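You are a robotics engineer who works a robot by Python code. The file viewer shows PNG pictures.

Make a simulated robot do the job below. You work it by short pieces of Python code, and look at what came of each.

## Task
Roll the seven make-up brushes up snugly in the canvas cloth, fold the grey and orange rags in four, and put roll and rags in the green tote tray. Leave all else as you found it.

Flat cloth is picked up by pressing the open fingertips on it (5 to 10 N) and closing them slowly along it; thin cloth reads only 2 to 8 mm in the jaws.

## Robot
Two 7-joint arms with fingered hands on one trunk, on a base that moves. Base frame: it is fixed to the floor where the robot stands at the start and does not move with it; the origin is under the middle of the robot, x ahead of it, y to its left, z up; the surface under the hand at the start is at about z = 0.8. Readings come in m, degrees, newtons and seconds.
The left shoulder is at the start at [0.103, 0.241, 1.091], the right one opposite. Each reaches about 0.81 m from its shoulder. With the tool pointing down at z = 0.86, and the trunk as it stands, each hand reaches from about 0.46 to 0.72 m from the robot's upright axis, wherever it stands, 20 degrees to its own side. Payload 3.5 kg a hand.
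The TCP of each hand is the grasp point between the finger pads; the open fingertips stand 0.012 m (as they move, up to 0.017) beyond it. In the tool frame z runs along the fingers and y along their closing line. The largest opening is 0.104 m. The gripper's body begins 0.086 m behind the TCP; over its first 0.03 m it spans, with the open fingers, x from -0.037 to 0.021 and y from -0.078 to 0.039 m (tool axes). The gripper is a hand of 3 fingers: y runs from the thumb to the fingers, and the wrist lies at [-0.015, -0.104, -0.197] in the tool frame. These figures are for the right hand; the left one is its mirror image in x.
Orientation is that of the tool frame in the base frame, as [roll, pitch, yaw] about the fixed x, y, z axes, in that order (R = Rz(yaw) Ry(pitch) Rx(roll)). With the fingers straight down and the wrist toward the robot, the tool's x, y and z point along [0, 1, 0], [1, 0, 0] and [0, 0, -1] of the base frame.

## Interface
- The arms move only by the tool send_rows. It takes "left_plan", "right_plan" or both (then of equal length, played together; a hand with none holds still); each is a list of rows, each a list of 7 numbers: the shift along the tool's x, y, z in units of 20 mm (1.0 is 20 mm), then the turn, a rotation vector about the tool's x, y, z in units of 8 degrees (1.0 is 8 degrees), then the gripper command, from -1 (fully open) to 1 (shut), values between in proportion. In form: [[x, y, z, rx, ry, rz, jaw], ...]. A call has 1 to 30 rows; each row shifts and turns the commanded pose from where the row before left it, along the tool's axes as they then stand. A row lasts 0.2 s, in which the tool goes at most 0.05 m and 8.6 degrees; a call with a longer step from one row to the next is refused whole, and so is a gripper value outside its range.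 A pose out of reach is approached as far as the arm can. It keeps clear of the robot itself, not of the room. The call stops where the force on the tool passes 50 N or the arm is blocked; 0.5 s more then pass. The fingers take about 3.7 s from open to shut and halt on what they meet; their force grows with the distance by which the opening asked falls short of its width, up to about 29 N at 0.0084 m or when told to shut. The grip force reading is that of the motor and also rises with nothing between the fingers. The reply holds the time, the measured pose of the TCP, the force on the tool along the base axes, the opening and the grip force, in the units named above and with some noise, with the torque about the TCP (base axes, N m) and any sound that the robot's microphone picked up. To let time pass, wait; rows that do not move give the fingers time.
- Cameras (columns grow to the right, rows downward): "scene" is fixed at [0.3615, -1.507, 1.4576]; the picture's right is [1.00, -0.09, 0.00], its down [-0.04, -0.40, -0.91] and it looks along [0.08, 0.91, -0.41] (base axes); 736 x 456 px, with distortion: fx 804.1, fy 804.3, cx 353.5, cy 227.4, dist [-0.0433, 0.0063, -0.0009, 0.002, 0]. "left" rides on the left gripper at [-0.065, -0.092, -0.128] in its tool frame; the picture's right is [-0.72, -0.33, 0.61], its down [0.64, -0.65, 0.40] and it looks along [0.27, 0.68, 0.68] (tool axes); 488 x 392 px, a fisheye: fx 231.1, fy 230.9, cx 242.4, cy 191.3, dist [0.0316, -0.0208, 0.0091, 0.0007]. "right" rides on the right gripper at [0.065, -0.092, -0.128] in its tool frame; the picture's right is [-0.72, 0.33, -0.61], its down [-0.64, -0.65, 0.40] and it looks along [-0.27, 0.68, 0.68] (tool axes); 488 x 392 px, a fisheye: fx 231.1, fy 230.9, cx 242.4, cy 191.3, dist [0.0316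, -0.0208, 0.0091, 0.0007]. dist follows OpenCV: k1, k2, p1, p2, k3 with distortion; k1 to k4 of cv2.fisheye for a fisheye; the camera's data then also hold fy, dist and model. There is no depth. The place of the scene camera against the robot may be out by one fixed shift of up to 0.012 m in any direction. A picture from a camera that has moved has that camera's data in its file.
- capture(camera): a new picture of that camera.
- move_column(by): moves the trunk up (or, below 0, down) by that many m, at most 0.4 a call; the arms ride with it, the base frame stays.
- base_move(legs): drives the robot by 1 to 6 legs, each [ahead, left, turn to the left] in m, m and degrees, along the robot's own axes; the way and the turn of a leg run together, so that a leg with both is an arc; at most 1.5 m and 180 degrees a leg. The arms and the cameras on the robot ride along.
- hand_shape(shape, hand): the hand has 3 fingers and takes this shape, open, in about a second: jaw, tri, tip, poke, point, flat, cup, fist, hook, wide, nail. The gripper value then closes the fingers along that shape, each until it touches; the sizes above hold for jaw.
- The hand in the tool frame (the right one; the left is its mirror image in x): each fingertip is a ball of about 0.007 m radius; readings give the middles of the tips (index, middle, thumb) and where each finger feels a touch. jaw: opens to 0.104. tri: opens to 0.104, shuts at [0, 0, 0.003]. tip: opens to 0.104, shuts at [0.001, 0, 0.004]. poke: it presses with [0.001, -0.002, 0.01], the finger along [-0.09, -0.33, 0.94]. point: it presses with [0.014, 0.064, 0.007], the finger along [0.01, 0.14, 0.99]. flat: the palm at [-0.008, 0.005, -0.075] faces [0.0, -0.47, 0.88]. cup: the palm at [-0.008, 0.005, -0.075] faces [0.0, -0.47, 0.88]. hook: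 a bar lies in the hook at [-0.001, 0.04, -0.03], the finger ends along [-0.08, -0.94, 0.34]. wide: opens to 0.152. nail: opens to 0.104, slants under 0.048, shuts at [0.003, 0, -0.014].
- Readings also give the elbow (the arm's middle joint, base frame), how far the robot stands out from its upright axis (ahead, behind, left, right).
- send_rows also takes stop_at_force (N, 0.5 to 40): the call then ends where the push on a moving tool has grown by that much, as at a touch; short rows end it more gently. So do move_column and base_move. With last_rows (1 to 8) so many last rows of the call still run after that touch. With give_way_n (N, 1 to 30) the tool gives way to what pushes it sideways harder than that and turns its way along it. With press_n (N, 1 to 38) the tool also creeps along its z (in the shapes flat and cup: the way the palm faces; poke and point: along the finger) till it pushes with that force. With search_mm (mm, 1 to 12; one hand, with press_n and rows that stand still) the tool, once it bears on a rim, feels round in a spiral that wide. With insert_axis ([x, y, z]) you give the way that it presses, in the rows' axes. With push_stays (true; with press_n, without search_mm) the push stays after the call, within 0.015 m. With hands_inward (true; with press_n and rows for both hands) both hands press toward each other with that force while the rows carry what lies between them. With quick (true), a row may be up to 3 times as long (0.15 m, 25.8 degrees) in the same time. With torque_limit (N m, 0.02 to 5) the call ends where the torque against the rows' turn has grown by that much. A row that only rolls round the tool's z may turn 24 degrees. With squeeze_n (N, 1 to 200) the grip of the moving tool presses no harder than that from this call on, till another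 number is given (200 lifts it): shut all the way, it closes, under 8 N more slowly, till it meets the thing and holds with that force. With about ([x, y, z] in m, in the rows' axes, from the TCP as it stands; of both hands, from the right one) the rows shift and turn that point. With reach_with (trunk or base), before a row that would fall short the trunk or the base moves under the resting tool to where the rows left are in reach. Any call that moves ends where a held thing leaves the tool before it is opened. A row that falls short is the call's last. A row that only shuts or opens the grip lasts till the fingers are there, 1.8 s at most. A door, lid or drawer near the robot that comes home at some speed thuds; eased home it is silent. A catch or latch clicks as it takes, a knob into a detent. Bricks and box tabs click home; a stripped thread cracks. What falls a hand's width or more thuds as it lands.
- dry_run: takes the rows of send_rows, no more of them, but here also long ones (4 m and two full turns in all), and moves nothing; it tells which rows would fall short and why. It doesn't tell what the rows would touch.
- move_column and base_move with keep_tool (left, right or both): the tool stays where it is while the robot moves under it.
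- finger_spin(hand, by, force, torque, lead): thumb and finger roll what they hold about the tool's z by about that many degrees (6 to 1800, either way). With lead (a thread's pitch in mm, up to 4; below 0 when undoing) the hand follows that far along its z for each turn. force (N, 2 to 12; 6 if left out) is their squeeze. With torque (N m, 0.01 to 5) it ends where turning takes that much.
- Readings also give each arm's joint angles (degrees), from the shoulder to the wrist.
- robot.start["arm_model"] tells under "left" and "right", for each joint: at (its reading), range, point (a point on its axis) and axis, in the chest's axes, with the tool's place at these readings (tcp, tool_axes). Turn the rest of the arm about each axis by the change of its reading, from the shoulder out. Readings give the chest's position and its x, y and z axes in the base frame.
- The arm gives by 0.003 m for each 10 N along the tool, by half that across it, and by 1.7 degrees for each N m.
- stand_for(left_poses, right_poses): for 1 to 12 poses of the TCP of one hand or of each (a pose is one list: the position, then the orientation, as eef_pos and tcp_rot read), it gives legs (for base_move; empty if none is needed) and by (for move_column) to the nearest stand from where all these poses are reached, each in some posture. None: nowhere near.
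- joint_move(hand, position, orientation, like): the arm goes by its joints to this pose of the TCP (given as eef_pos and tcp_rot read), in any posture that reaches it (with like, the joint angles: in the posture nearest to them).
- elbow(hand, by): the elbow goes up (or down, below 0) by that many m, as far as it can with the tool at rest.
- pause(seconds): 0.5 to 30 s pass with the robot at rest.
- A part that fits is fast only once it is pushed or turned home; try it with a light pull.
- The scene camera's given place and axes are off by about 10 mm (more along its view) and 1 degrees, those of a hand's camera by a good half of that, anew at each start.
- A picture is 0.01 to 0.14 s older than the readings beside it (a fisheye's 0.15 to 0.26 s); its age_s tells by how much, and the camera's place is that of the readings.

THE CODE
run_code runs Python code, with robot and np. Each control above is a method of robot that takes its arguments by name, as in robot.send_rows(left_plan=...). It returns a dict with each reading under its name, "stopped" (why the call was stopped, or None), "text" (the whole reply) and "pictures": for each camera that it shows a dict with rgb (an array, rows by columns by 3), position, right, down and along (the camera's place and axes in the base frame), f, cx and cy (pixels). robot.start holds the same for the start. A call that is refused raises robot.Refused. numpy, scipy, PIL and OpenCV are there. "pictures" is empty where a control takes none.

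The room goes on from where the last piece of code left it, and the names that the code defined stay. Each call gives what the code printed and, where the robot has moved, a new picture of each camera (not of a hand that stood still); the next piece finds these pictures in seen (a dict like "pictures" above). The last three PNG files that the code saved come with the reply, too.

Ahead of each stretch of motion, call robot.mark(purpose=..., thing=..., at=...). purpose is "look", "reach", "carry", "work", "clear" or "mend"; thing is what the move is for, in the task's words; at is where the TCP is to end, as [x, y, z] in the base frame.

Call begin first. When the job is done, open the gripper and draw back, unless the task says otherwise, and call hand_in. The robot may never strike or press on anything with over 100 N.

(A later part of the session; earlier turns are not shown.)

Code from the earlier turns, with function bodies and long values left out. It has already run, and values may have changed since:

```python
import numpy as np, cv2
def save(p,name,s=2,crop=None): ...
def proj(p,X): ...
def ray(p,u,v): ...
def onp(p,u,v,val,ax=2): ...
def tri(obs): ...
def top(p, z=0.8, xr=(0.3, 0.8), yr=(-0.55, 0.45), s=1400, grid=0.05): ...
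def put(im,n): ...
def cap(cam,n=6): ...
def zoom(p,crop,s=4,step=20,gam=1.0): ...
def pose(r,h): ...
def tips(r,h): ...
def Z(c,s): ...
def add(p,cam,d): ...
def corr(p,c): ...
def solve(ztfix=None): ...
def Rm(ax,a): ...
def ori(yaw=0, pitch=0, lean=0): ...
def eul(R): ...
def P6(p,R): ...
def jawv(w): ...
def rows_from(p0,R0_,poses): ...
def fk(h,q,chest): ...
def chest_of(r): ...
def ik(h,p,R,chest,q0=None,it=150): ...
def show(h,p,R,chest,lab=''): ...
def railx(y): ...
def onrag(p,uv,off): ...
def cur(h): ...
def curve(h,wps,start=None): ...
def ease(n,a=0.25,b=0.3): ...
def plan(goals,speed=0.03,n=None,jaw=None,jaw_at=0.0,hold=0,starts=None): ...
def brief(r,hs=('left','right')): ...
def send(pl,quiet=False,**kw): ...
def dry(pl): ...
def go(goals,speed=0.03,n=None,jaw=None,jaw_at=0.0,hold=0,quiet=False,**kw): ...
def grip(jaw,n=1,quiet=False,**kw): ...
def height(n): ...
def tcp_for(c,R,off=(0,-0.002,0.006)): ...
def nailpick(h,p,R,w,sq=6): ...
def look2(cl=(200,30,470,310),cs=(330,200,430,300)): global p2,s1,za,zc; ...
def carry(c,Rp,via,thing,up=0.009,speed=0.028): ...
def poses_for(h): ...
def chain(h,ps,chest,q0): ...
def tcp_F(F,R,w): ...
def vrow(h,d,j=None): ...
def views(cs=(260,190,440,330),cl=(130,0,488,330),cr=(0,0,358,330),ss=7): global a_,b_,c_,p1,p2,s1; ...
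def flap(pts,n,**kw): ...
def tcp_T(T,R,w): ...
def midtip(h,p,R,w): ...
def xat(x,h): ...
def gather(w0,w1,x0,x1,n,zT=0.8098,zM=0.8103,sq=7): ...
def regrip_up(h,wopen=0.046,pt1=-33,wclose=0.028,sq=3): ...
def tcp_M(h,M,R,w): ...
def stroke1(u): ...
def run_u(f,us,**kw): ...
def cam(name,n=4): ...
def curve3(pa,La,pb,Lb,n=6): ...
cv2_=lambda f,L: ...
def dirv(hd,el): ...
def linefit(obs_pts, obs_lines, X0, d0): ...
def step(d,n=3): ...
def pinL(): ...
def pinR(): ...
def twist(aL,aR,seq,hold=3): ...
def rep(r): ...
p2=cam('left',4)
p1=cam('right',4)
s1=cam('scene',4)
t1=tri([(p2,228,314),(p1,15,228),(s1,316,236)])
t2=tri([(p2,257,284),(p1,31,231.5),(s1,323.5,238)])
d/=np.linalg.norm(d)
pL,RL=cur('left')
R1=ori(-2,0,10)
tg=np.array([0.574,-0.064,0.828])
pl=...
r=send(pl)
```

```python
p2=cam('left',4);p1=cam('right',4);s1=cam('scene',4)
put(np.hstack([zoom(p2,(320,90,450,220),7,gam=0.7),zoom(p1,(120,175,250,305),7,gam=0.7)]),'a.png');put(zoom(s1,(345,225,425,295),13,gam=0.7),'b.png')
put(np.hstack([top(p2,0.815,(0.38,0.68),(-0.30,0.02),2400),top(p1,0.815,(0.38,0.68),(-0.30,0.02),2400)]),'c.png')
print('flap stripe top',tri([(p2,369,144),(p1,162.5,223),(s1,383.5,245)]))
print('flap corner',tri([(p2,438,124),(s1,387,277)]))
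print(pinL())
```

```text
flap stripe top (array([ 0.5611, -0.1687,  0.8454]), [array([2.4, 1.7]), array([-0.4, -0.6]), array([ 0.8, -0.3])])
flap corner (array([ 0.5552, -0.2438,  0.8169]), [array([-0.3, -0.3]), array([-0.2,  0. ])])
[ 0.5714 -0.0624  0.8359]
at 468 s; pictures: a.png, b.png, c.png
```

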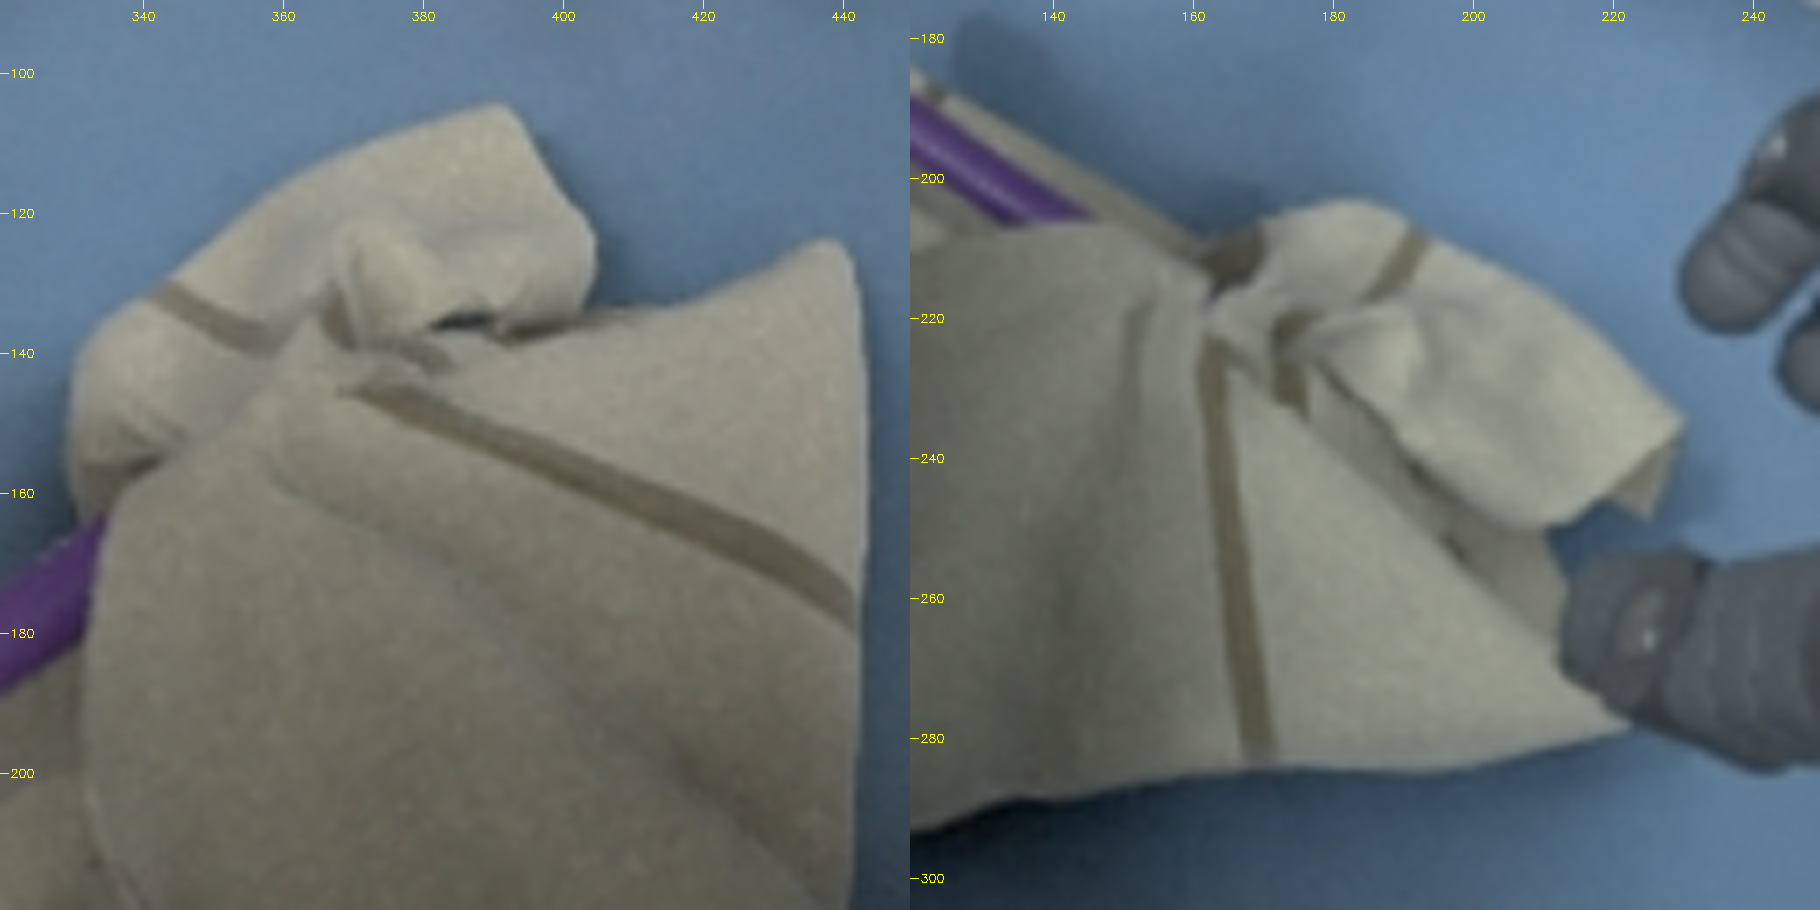

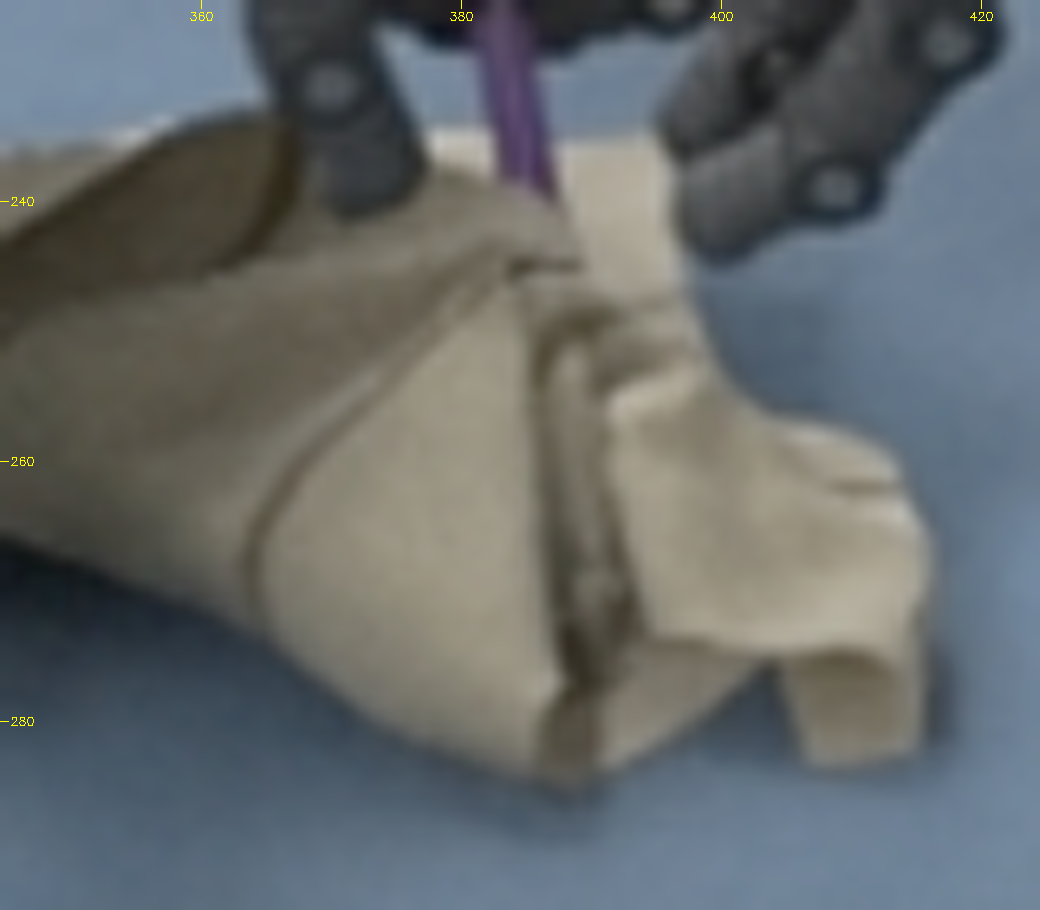

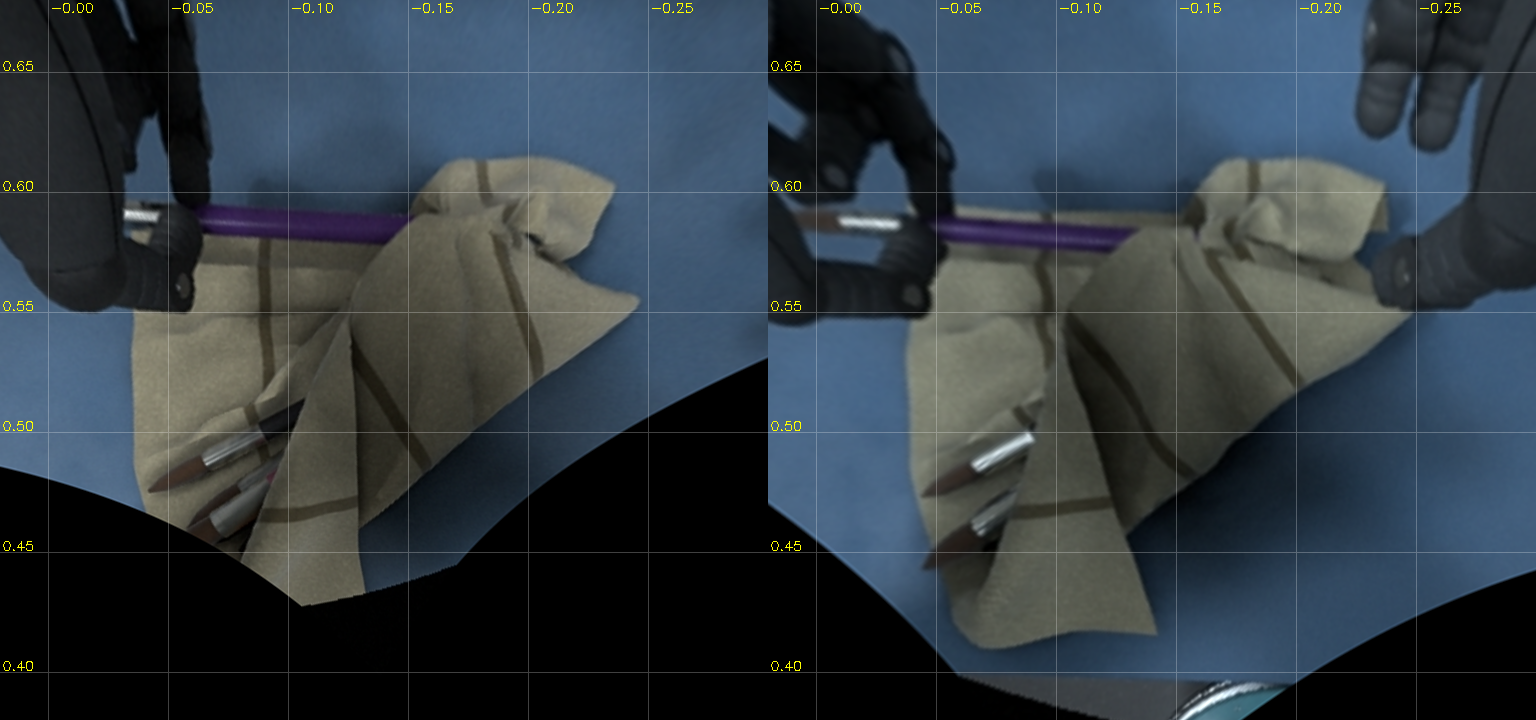

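```python
x,e=linefit([(p1,(91.5,172),0.0),(p1,(74.5,160.5),-0.028)],[(p1,(110,185.5)),(p1,(135,203)),(p2,(255,226)),(p2,(290,203)),(p2,(325,178.5)),(p2,(220,244)),(s1,(383,227)),(s1,(385,237))],pinL(),[-90,0])
print(x,e);JJ=x[:3];dR=dirv(x[3],x[4])
for s_ in [0,0.05,0.06,0.07,0.08,0.1,0.112]:
    X=JJ+s_*dR;print(s_,X,proj(p2,X),proj(p1,X),proj(s1,X))
print('flap edge',tri([(p2,334,205),(p1,118,212)]),tri([(p2,350,230),(p1,108,217)]))
for ln in [-40,-50]:
    Rr=ori(0,0,ln);X=JJ+0.06*dR
    pl=plan({'right':[(X+[0,-0.02,0.035],Rr),(X,Rr)]},speed=0.015)
    print(ln,dry(pl))
```

```text
[  0.5732  -0.0611   0.8365 -90.2639  -5.4635] [-0.8  0.4  0.3  0.2 -0.4  0.1  1.7  0.6 -1.  -0.9 -0.1  0.7]
0 [ 0.5732 -0.0611  0.8365] [236.7371 235.1043] [ 90.7446 172.4235] [382.6131 225.8993]
0.05 [ 0.573  -0.1109  0.8317] [298.0659 197.132 ] [123.2892 195.0727] [386.1026 238.3892]
0.06 [ 0.5729 -0.1208  0.8308] [310.0099 189.4527] [130.3942 199.8093] [386.8244 240.9725]
0.07 [ 0.5729 -0.1308  0.8298] [321.6575 181.8699] [137.6756 204.5909] [387.5544 243.5855]
0.08 [ 0.5729 -0.1407  0.8289] [332.943  174.4313] [145.1192 209.4052] [388.2929 246.2285]
0.1 [ 0.5728 -0.1606  0.827 ] [354.2266 160.1466] [160.4264 219.0786] [389.7957 251.6068]
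0.112 [ 0.5727 -0.1726  0.8258] [366.082  152.0373] [169.8279 224.874 ] [390.7143 254.8944]
flap edge (array([ 0.547 , -0.1241,  0.8422]), [array([-1.1, -1.1]), array([-0.3,  0.8])]) (array([ 0.5309, -0.1215,  0.8465]), [array([-5.2, -7.2]), array([-2.5,  4.3])])
13 rows: every row is in reach
right fingertips at the last pose, as now bent (base frame): [[0.595, -0.113, 0.832], [0.595, -0.126, 0.821], [0.549, -0.119, 0.829]]
-40 every row is in reach
right fingertips at the last pose, as now bent (base frame): [[0.595, -0.113, 0.832], [0.595, -0.126, 0.821], [0.549, -0.119, 0.829]]
15 rows: every row is in reach
right fingertips at the last pose, as now bent (base frame): [[0.595, -0.114, 0.833], [0.595, -0.125, 0.82], [0.549, -0.118, 0.829]]
-50 every row is in reach
right fingertips at the last pose, as now bent (base frame): [[0.595, -0.114, 0.833], [0.595, -0.125, 0.82], [0.549, -0.118, 0.829]]
at 468 s; pictures: scene
```

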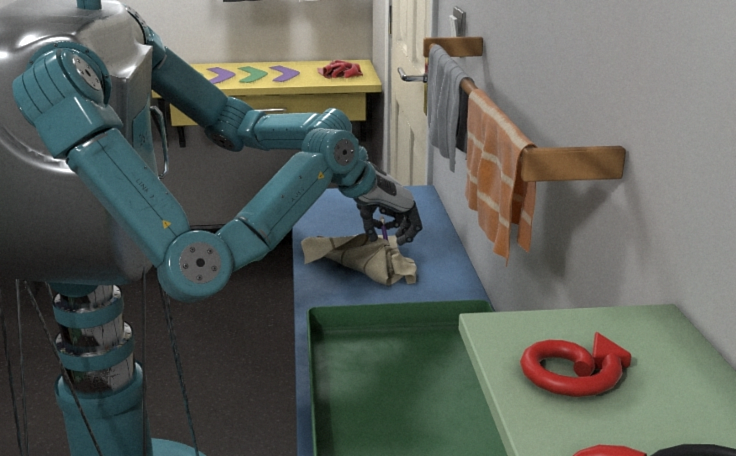

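```python
Rr=ori(0,0,-35);X=JJ+0.05*dR+np.array([0,0,0.001])
robot.mark(purpose='mend',thing='purple make-up brush',at=[float(a) for a in X])
pl=plan({'right':[(X+[0,-0.035,0.055],Rr),(X+[0,-0.002,0.028],Rr)]},speed=0.02,jaw={'right':jawv(0.018)},hold=1)
print(dry(pl).split('\n')[0])
r=send(pl)
views((330,190,440,300),(200,60,440,300),(60,100,300,340),8)
```

```text
10 rows: every row is in reach
right fingertips at the last pose, as now bent (base frame): [[0.595, -0.105, 0.861], [0.595, -0.119, 0.852], [0.549, -0.111, 0.859]]
every row is in reach
t=470.4 stopped=None
 r p=[ 0.573  -0.1124  0.8609] rot=[180.0, -34.9, 90.3] F=[0.7, 0.9, 3.0] open=0.0166 ff=0.1 q=[ 43  12 -45  88  26 -57  58]
 extra {'left_touch': [[-0.0019, 0.0013, -0.0092], None, [-0.0024, -0.0072, -0.0116]], "right joints allow a turn about the tool's z of": [110.0, -40.0]}
at 470 s; pictures: scene, right, a.png, b.png, c.png
```

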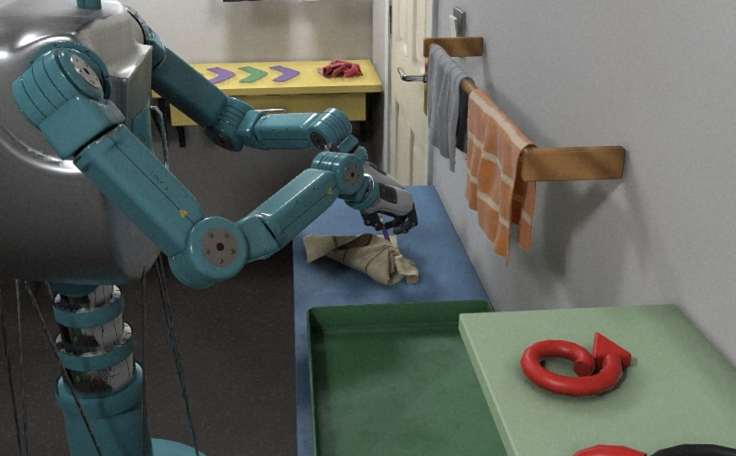

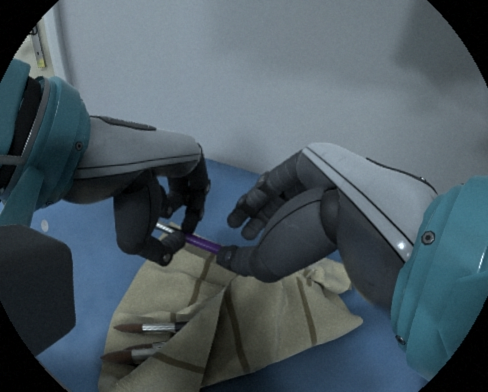

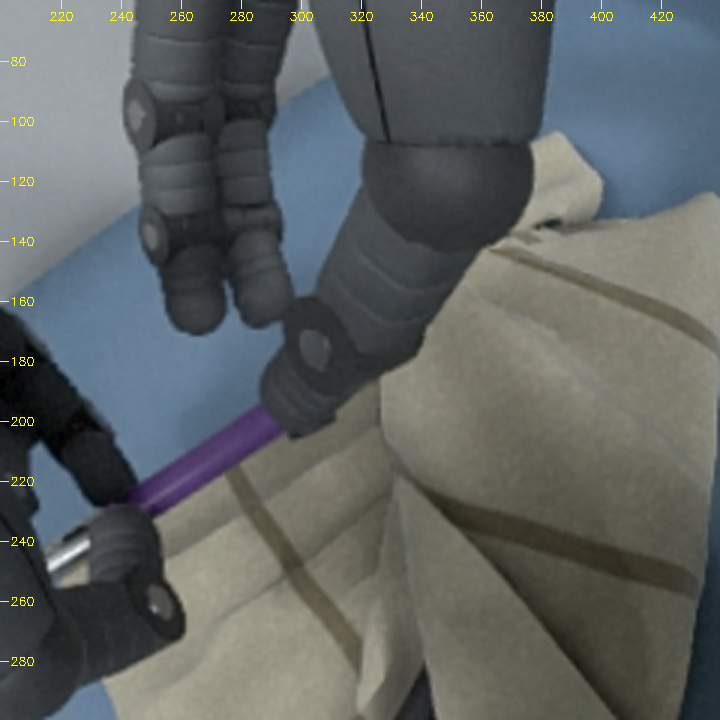

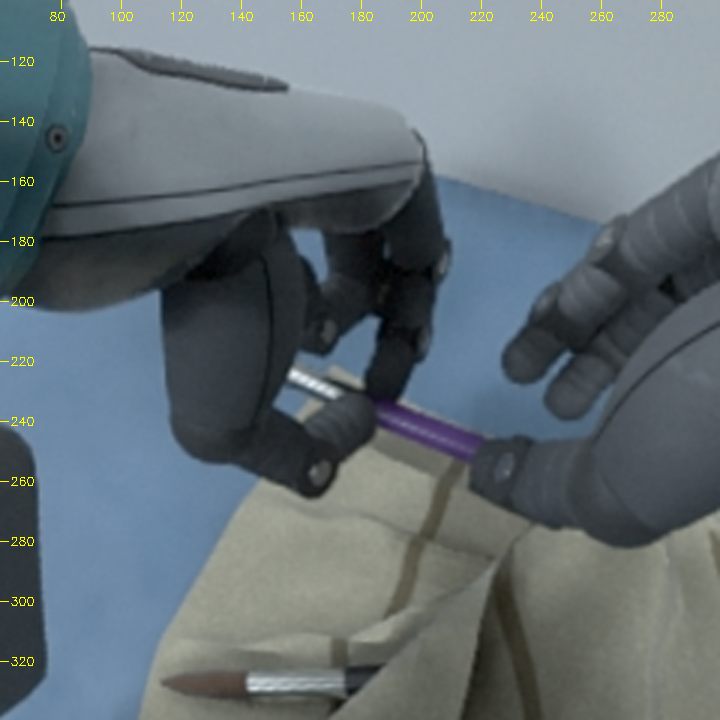

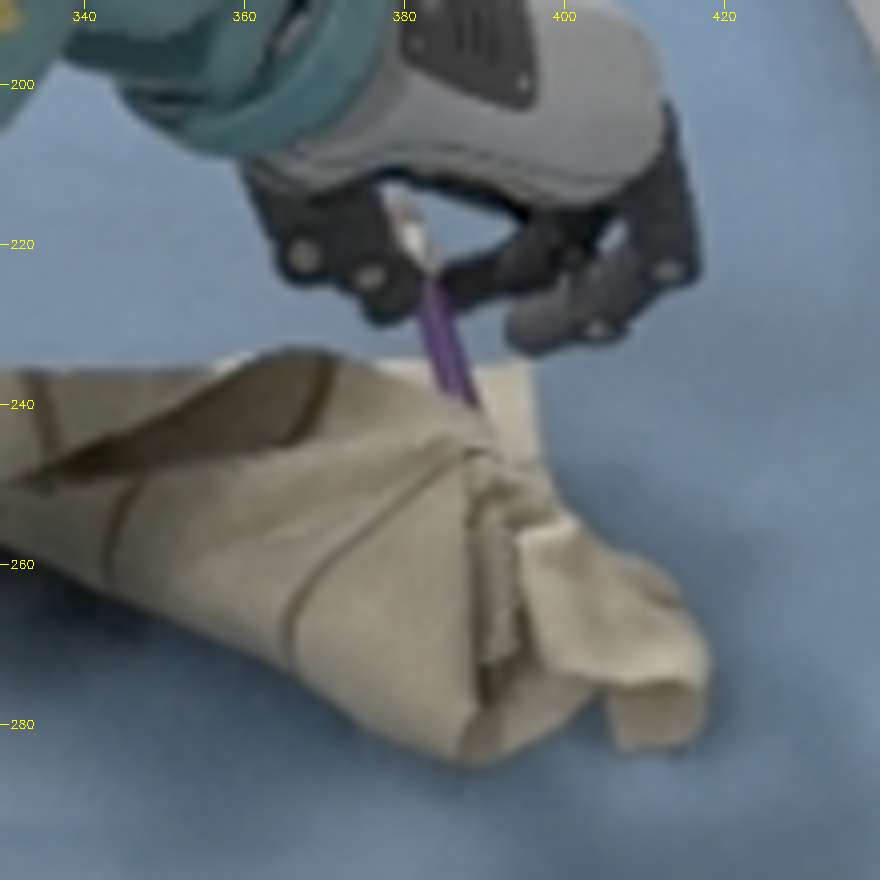

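```python
x,e=linefit([(p1,(184,236),0.0)],[(p1,(200,242.5)),(p1,(214,247.5)),(p2,(255,221)),(p2,(285,201.5)),(s1,(384,229)),(s1,(387,238))],JJ,[-88,-5])
print(x,e);JJ=x[:3];dR=dirv(x[3],x[4])
X=JJ+0.05*dR+np.array([0,0,0.002])
print(X)
r=go({'right':[(X,Rr)]},speed=0.008,hold=1,quiet=True)
r=grip({'right':jawv(0.009)},n=4);
r=send({'right_plan':[[0,0,0,0,0,0,jawv(0.009)]]*3},quiet=True)
F0L=np.array(r['left_mean force']);F0R=np.array(r['right_mean force']);print(F0L,F0R,r['right_opening'],r['right_finger_force'],r.get('right_touch'))
views((330,190,440,300),(200,60,440,300),(120,140,360,380),8)
```

```text
[  0.5615  -0.0725   0.8546 -73.3377 -25.2738] [-0.1  0.2  0.6  0.8 -0.1 -0.2 -1.6 -0.1]
[ 0.5745 -0.1158  0.8352]
t=473.5 stopped=None
 r p=[ 0.575  -0.1159  0.8358] rot=[-180.0, -35.4, 89.8] F=[0.0, 1.0, 2.5] open=0.0078 ff=2.6 q=[ 41  12 -45  85  25 -52  57]
 extra {'left_mean force': [1.28, 0.06, -0.14], 'left_touch': [[-0.0036, 0.001, -0.0086], None, [-0.0021, -0.0069, -0.0093]], 'right_mean force': [-0.24, 1.75, 2.34], 'right_touch': [[0.0061, 0.0046, 0.0015], None, [0.0017, -0.0038, -0.0001]], "right joints allow a turn about the tool's z of": [100.0, -30.0]}
[ 0.82  0.59 -0.26] [0.4  1.29 2.33] 0.0052 0.7 [[0.0068, 0.004, 0.0033], None, [0.0015, -0.0049, -0.0005]]
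at 475 s; pictures: scene, right, a.png, b.png, c.png
```

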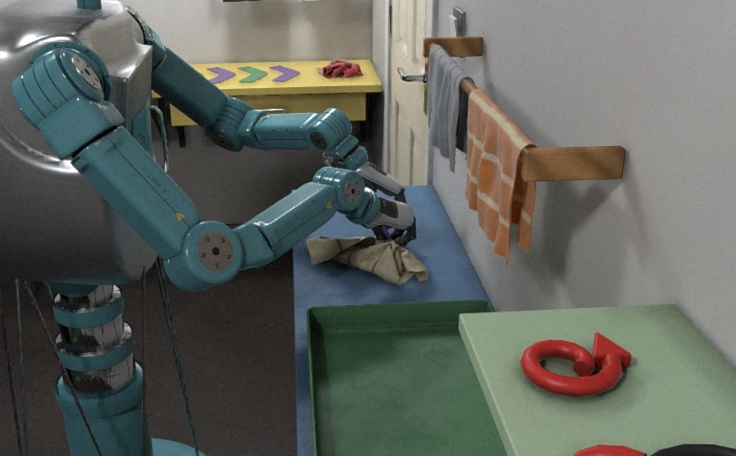

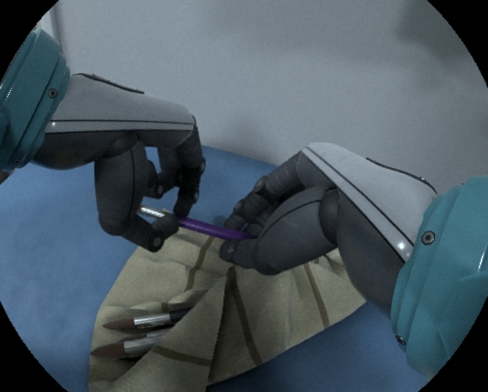

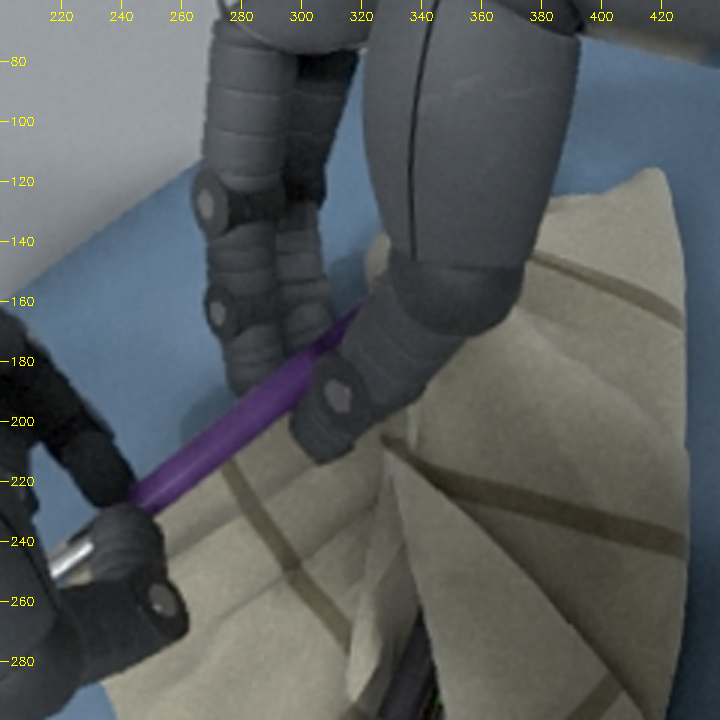

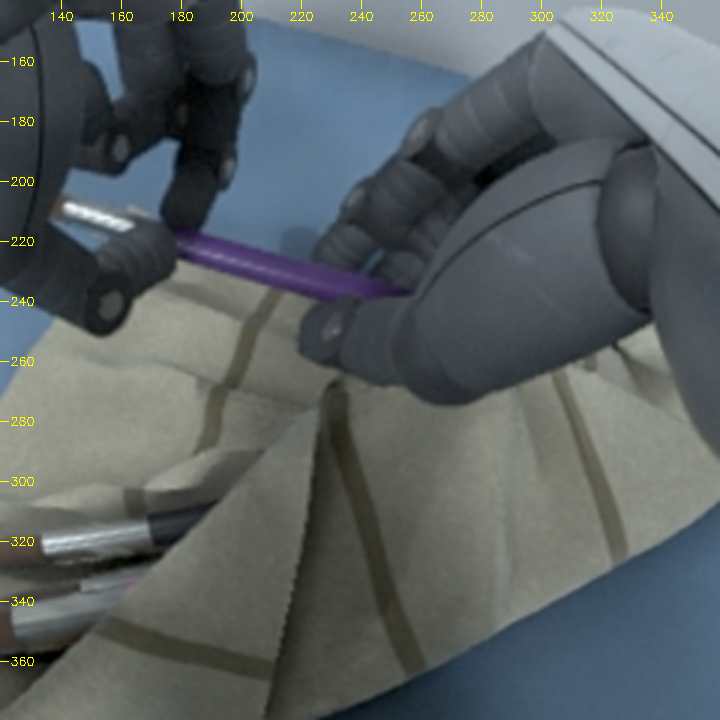

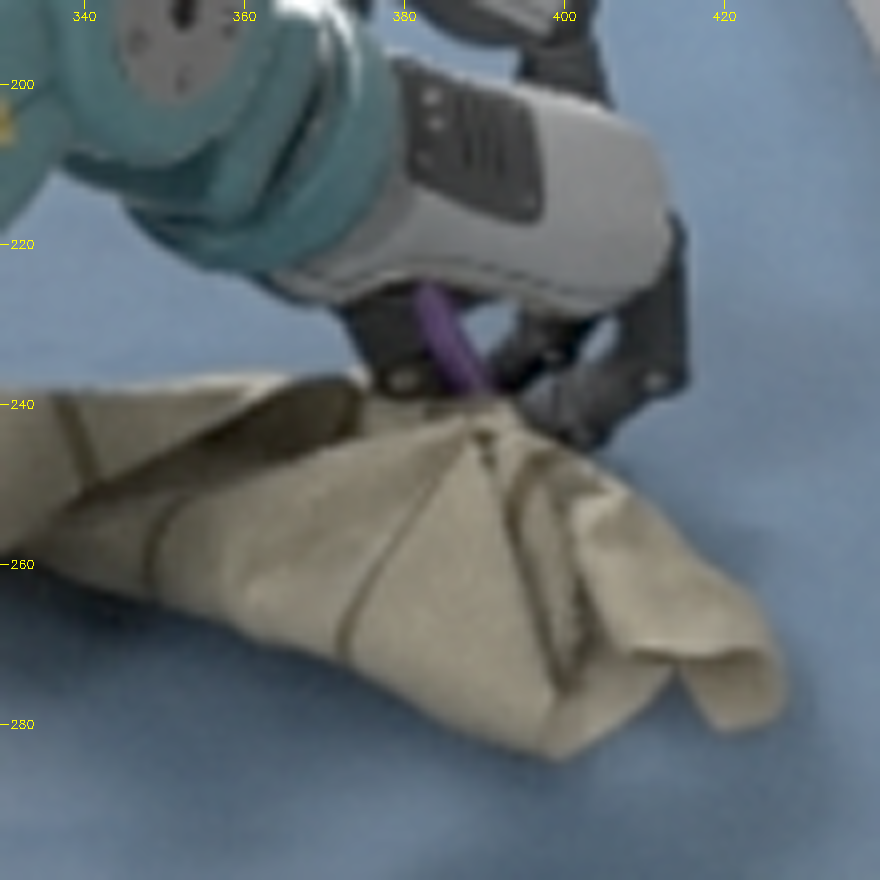

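```python
pL,RL=cur('left');pR,RR=cur('right')
robot.mark(purpose='mend',thing='canvas cloth',at=[0.58,-0.172,0.84])
r=grip({'right':jawv(0.034)},n=1,quiet=True)
Rr=ori(0,2,-20)
pl=plan({'right':[(pR+[0,-0.008,0.035],RR),(np.array([0.581,-0.176,0.885]),Rr)],'left':[(pL+[0,0,0.022],RL)]},speed=0.012,hold=2)
print(dry(pl).split('\n')[0])
r=send(pl)
views((340,200,440,300),(230,60,470,300),(120,150,360,390),9)
```

```text
14 rows: every row is in reach
left fingertips at the last pose, as now bent (base frame): [[0.58, -0.066, 0.864], [0.573, -0.045, 0.907], [0.562, -0.064, 0.864]]
right fingertips at the last pose, as now bent (base frame): [[0.604, -0.169, 0.883], [0.604, -0.185, 0.877], [0.555, -0.176, 0.883]]
every row is in reach
t=478.8 stopped=None
 r p=[ 0.5809 -0.1761  0.885 ] rot=[-177.9, -19.7, 89.1] F=[0.7, 0.9, 0.6] open=0.0318 ff=0.2 q=[ 50  16 -46  92  27 -74  55]
 l p=[ 0.5739 -0.0639  0.8497] rot=[180.0, 9.7, 87.9] F=[0.0, 0.6, -0.7] open=0.0000 ff=24.2 q=[ 49  21 -51  94  23 -74  52]
 extra {'left_mean force': [0.25, 0.44, -0.85], 'left_touch': [[-0.0035, 0.0012, -0.008], None, [-0.0029, -0.0075, -0.0105]], 'right_mean force': [0.62, 0.79, 0.42], "left joints allow a turn about the tool's z of": [110.0, -100.0], "right joints allow a turn about the tool's z of": [100.0, -100.0]}
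at 479 s; pictures: scene, right, left, a.png, b.png, c.png
```

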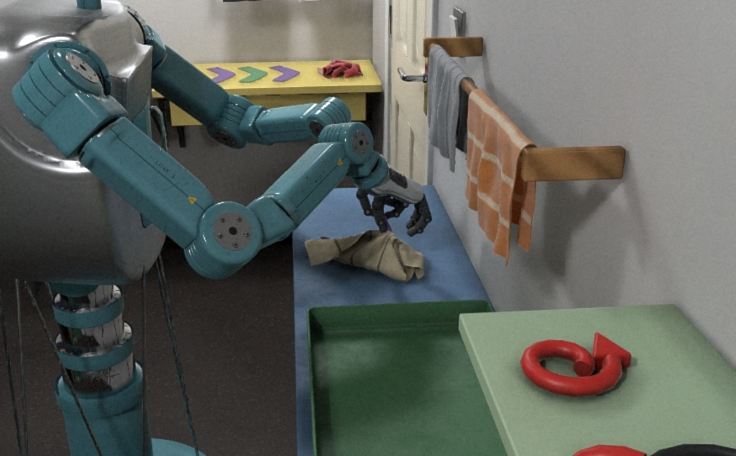

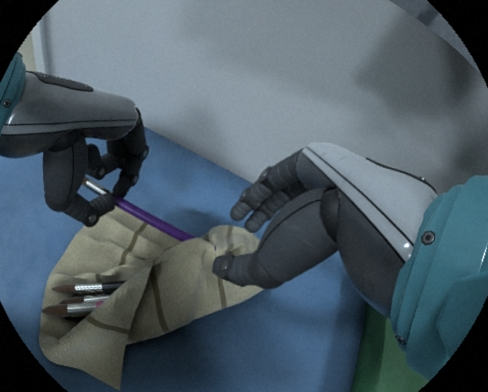

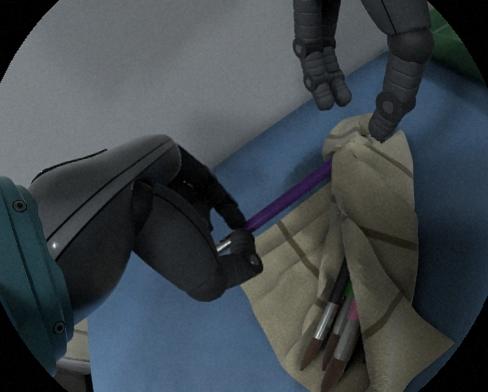

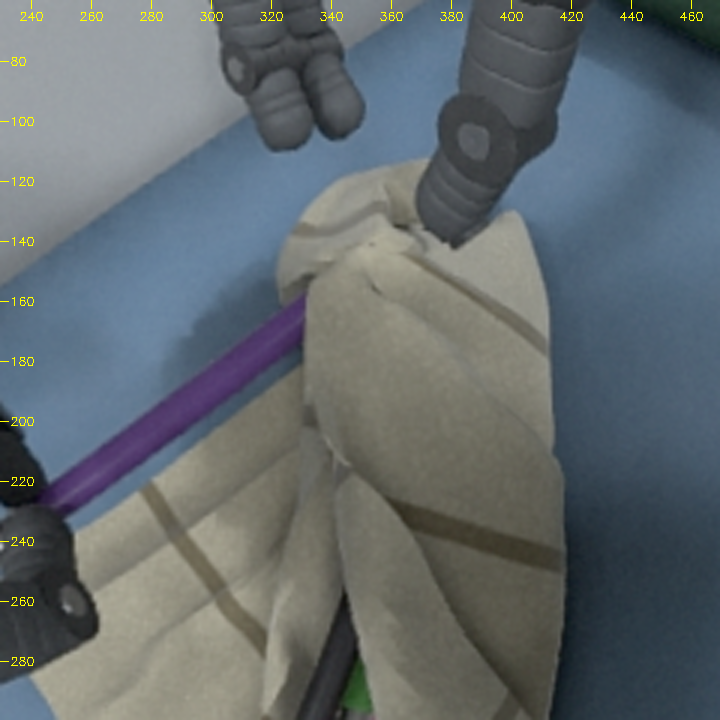

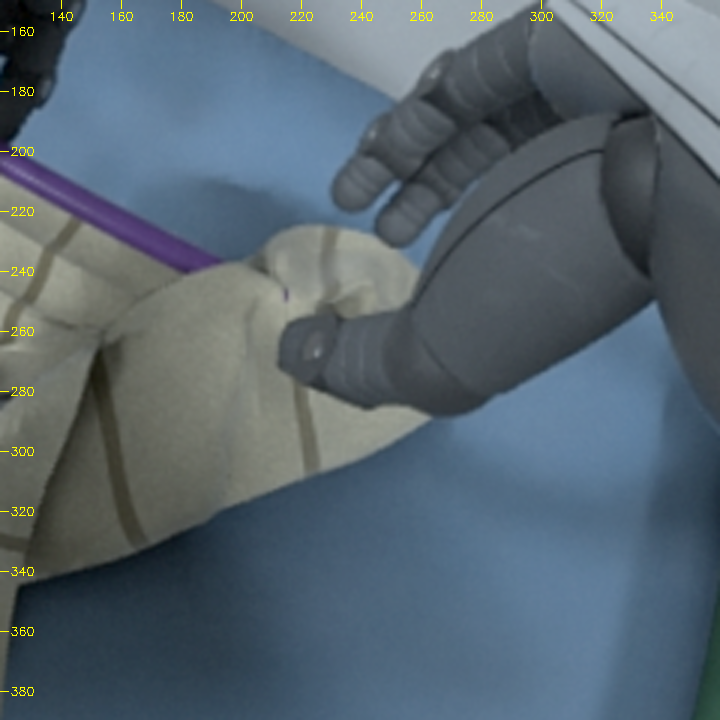

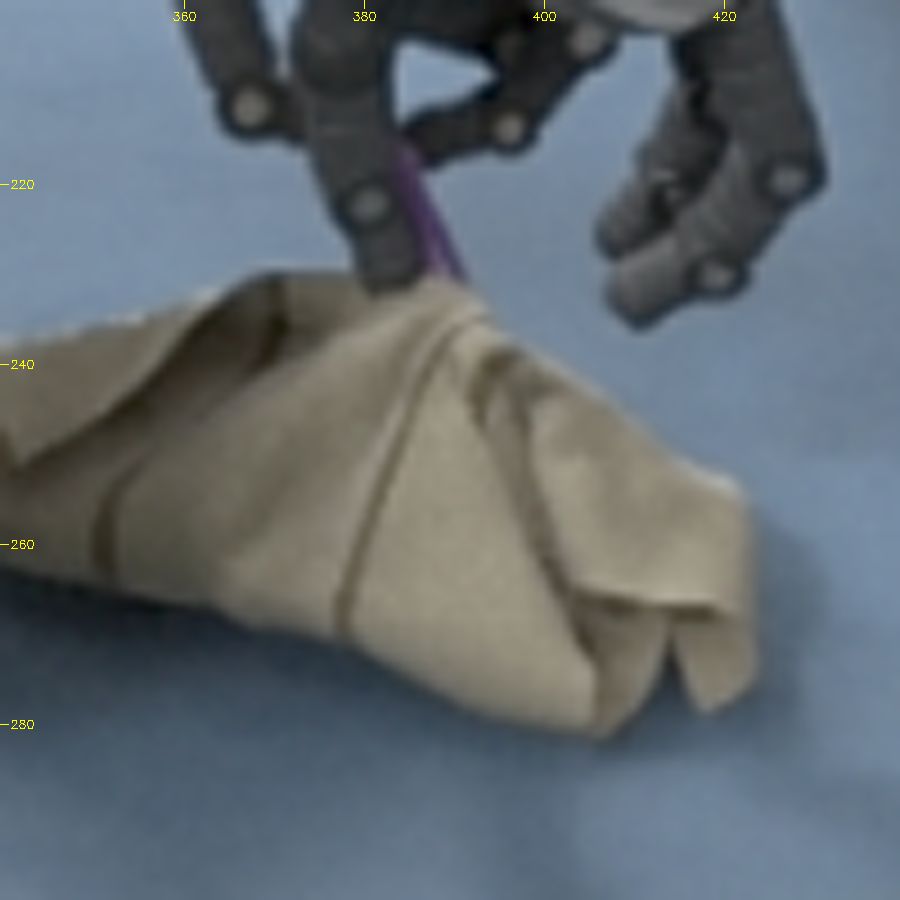

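```python
p2=cam('left',4);p1=cam('right',4)
put(np.hstack([zoom(p2,(310,100,420,210),8,gam=0.7),zoom(p1,(165,200,275,310),8,gam=0.7)]),'a.png')
E,res=tri([(p2,353.5,141),(p1,215,247.5)]);print(E,res,proj(s1,E),pinL(),np.linalg.norm(E-pinL()))
for t_,f_ in [(((303,370),(47,288)),((328,303),(110,287))),(((322,390),(45,310)),((353,320),(104,298)))]:
    A=tri([(p2,*t_[0]),(p1,*t_[1])]);B=tri([(p2,*f_[0]),(p1,*f_[1])]);d=B[0]-A[0];d/=np.linalg.norm(d);print(A,B,A[0]+0.172*d)
put(np.hstack([top(p2,0.82,(0.40,0.68),(-0.30,0.02),2400),top(p1,0.82,(0.40,0.68),(-0.30,0.02),2400)]),'c.png')
```

```text
[ 0.5767 -0.1659  0.8619] [array([0.1, 0.1]), array([ 0. , -0.1])] [392.5739 235.4542] [ 0.571  -0.0624  0.8576] 0.10371306156351931
(array([ 0.4743, -0.057 ,  0.8434]), [array([1. , 1.9]), array([ 0.8, -1.2])]) (array([ 0.5146, -0.0827,  0.769 ]), [array([1.2, 1.2]), array([ 0.4, -1.3])]) [ 0.5527 -0.107   0.6987]
(array([ 0.4534, -0.0528,  0.8139]), [array([0.4, 1.8]), array([ 1. , -0.9])]) (array([ 0.493 , -0.0942,  0.8057]), [array([-3.3, -4.3]), array([-1.8,  3.7])]) [ 0.5711 -0.1758  0.7895]
at 479 s; pictures: a.png, c.png
```

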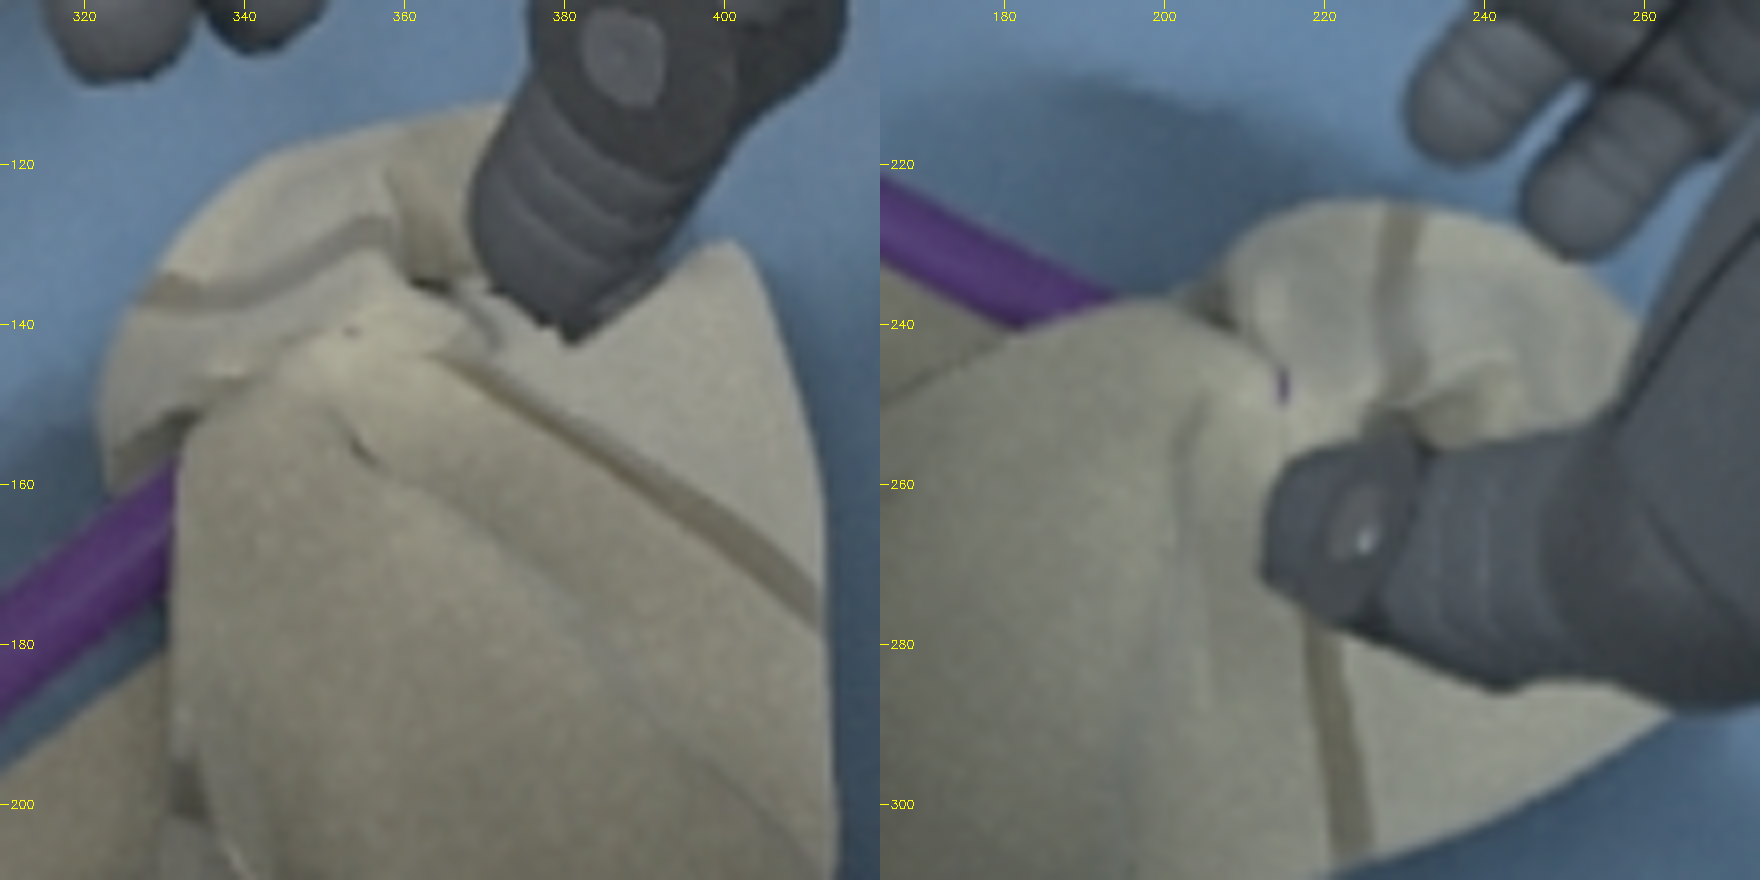

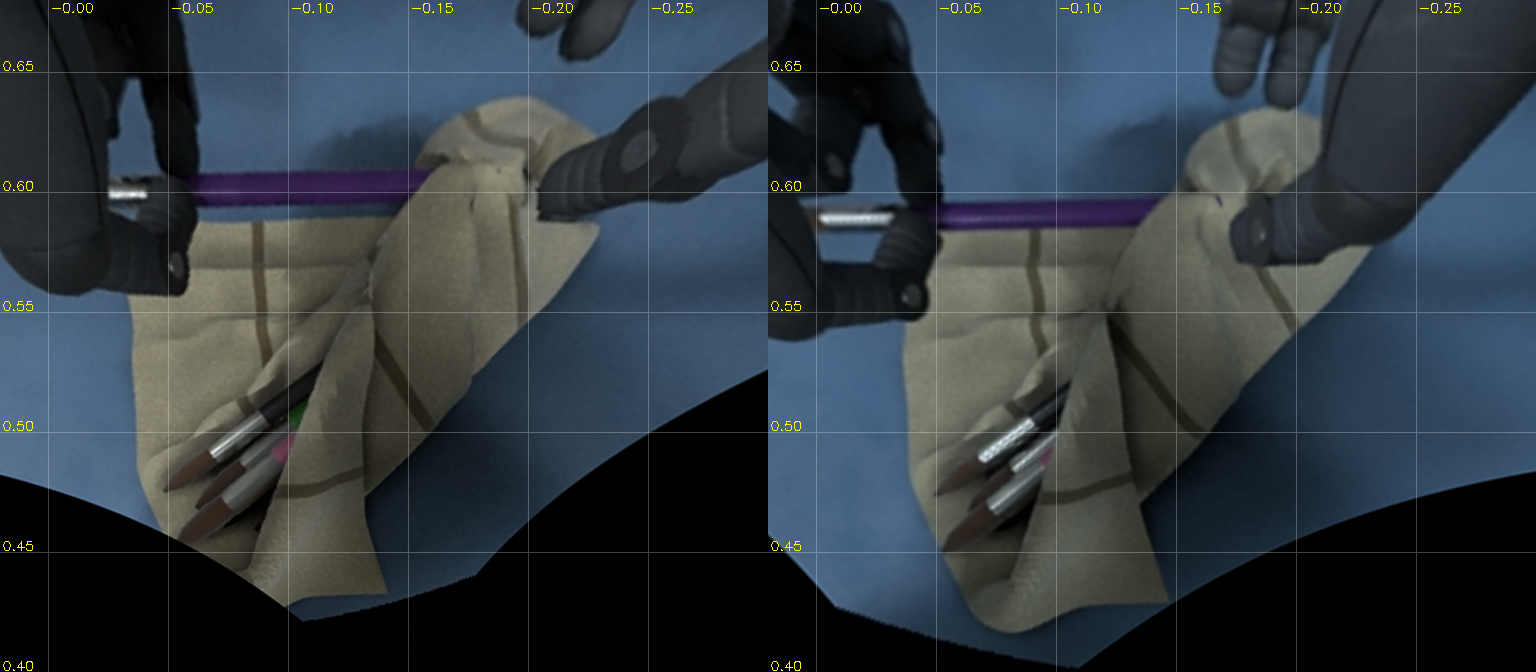

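```python
Rr=ori(0,0,-25)
X=np.array([0.578,-0.174,0.845])
r=go({'right':[(X,Rr)]},speed=0.008,hold=2,stop_at_force=4)
if not r['stopped']:
    r=grip({'right':1.0},n=3,squeeze_n=24)
    r=send({'right_plan':[[0,0,0,0,0,0,1.0]]*3},quiet=True)
    F0L=np.array(r['left_mean force']);F0R=np.array(r['right_mean force']);print(F0L,F0R,r['right_opening'],r['right_finger_force'],r.get('right_touch'))
views((340,200,440,300),(230,60,470,300),(120,150,360,390),9)
```

```text
t=481.4 stopped=None
 r p=[ 0.5777 -0.1741  0.8453] rot=[179.9, -24.9, 90.1] F=[0.8, 1.2, 1.8] open=0.0318 ff=0.0 q=[ 44  18 -46  91  26 -62  55]
 extra {'left_mean force': [0.3, 0.41, -0.94], 'left_touch': [[-0.0017, 0.001, -0.0077], None, [-0.0024, -0.0071, -0.0113]], 'right_mean force': [0.8, 1.12, 1.93], "right joints allow a turn about the tool's z of": [110.0, -100.0]}
t=483.8 stopped=None
 r p=[ 0.5778 -0.174   0.8454] rot=[179.9, -24.9, 90.1] F=[1.2, 1.3, 1.8] open=0.0000 ff=10.6 q=[ 44  18 -46  91  26 -62  55]
 extra {'left_mean force': [0.45, 0.48, -0.86], 'left_touch': [[-0.0017, 0.0009, -0.009], None, [-0.0027, -0.007, -0.0108]], 'right_mean force': [0.71, 1.01, 1.76], 'right_touch': [[0.0067, -0.0002, -0.0086], None, [0.0044, -0.0072, -0.0082]], "right joints allow a turn about the tool's z of": [110.0, -100.0]}
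[ 0.13  0.5  -0.74] [1.01 1.   1.78] 0.0 11.3 [[0.0064, 0.0008, -0.0085], None, [0.0055, -0.0062, -0.0095]]
at 485 s; pictures: scene, right, a.png, b.png, c.png
```

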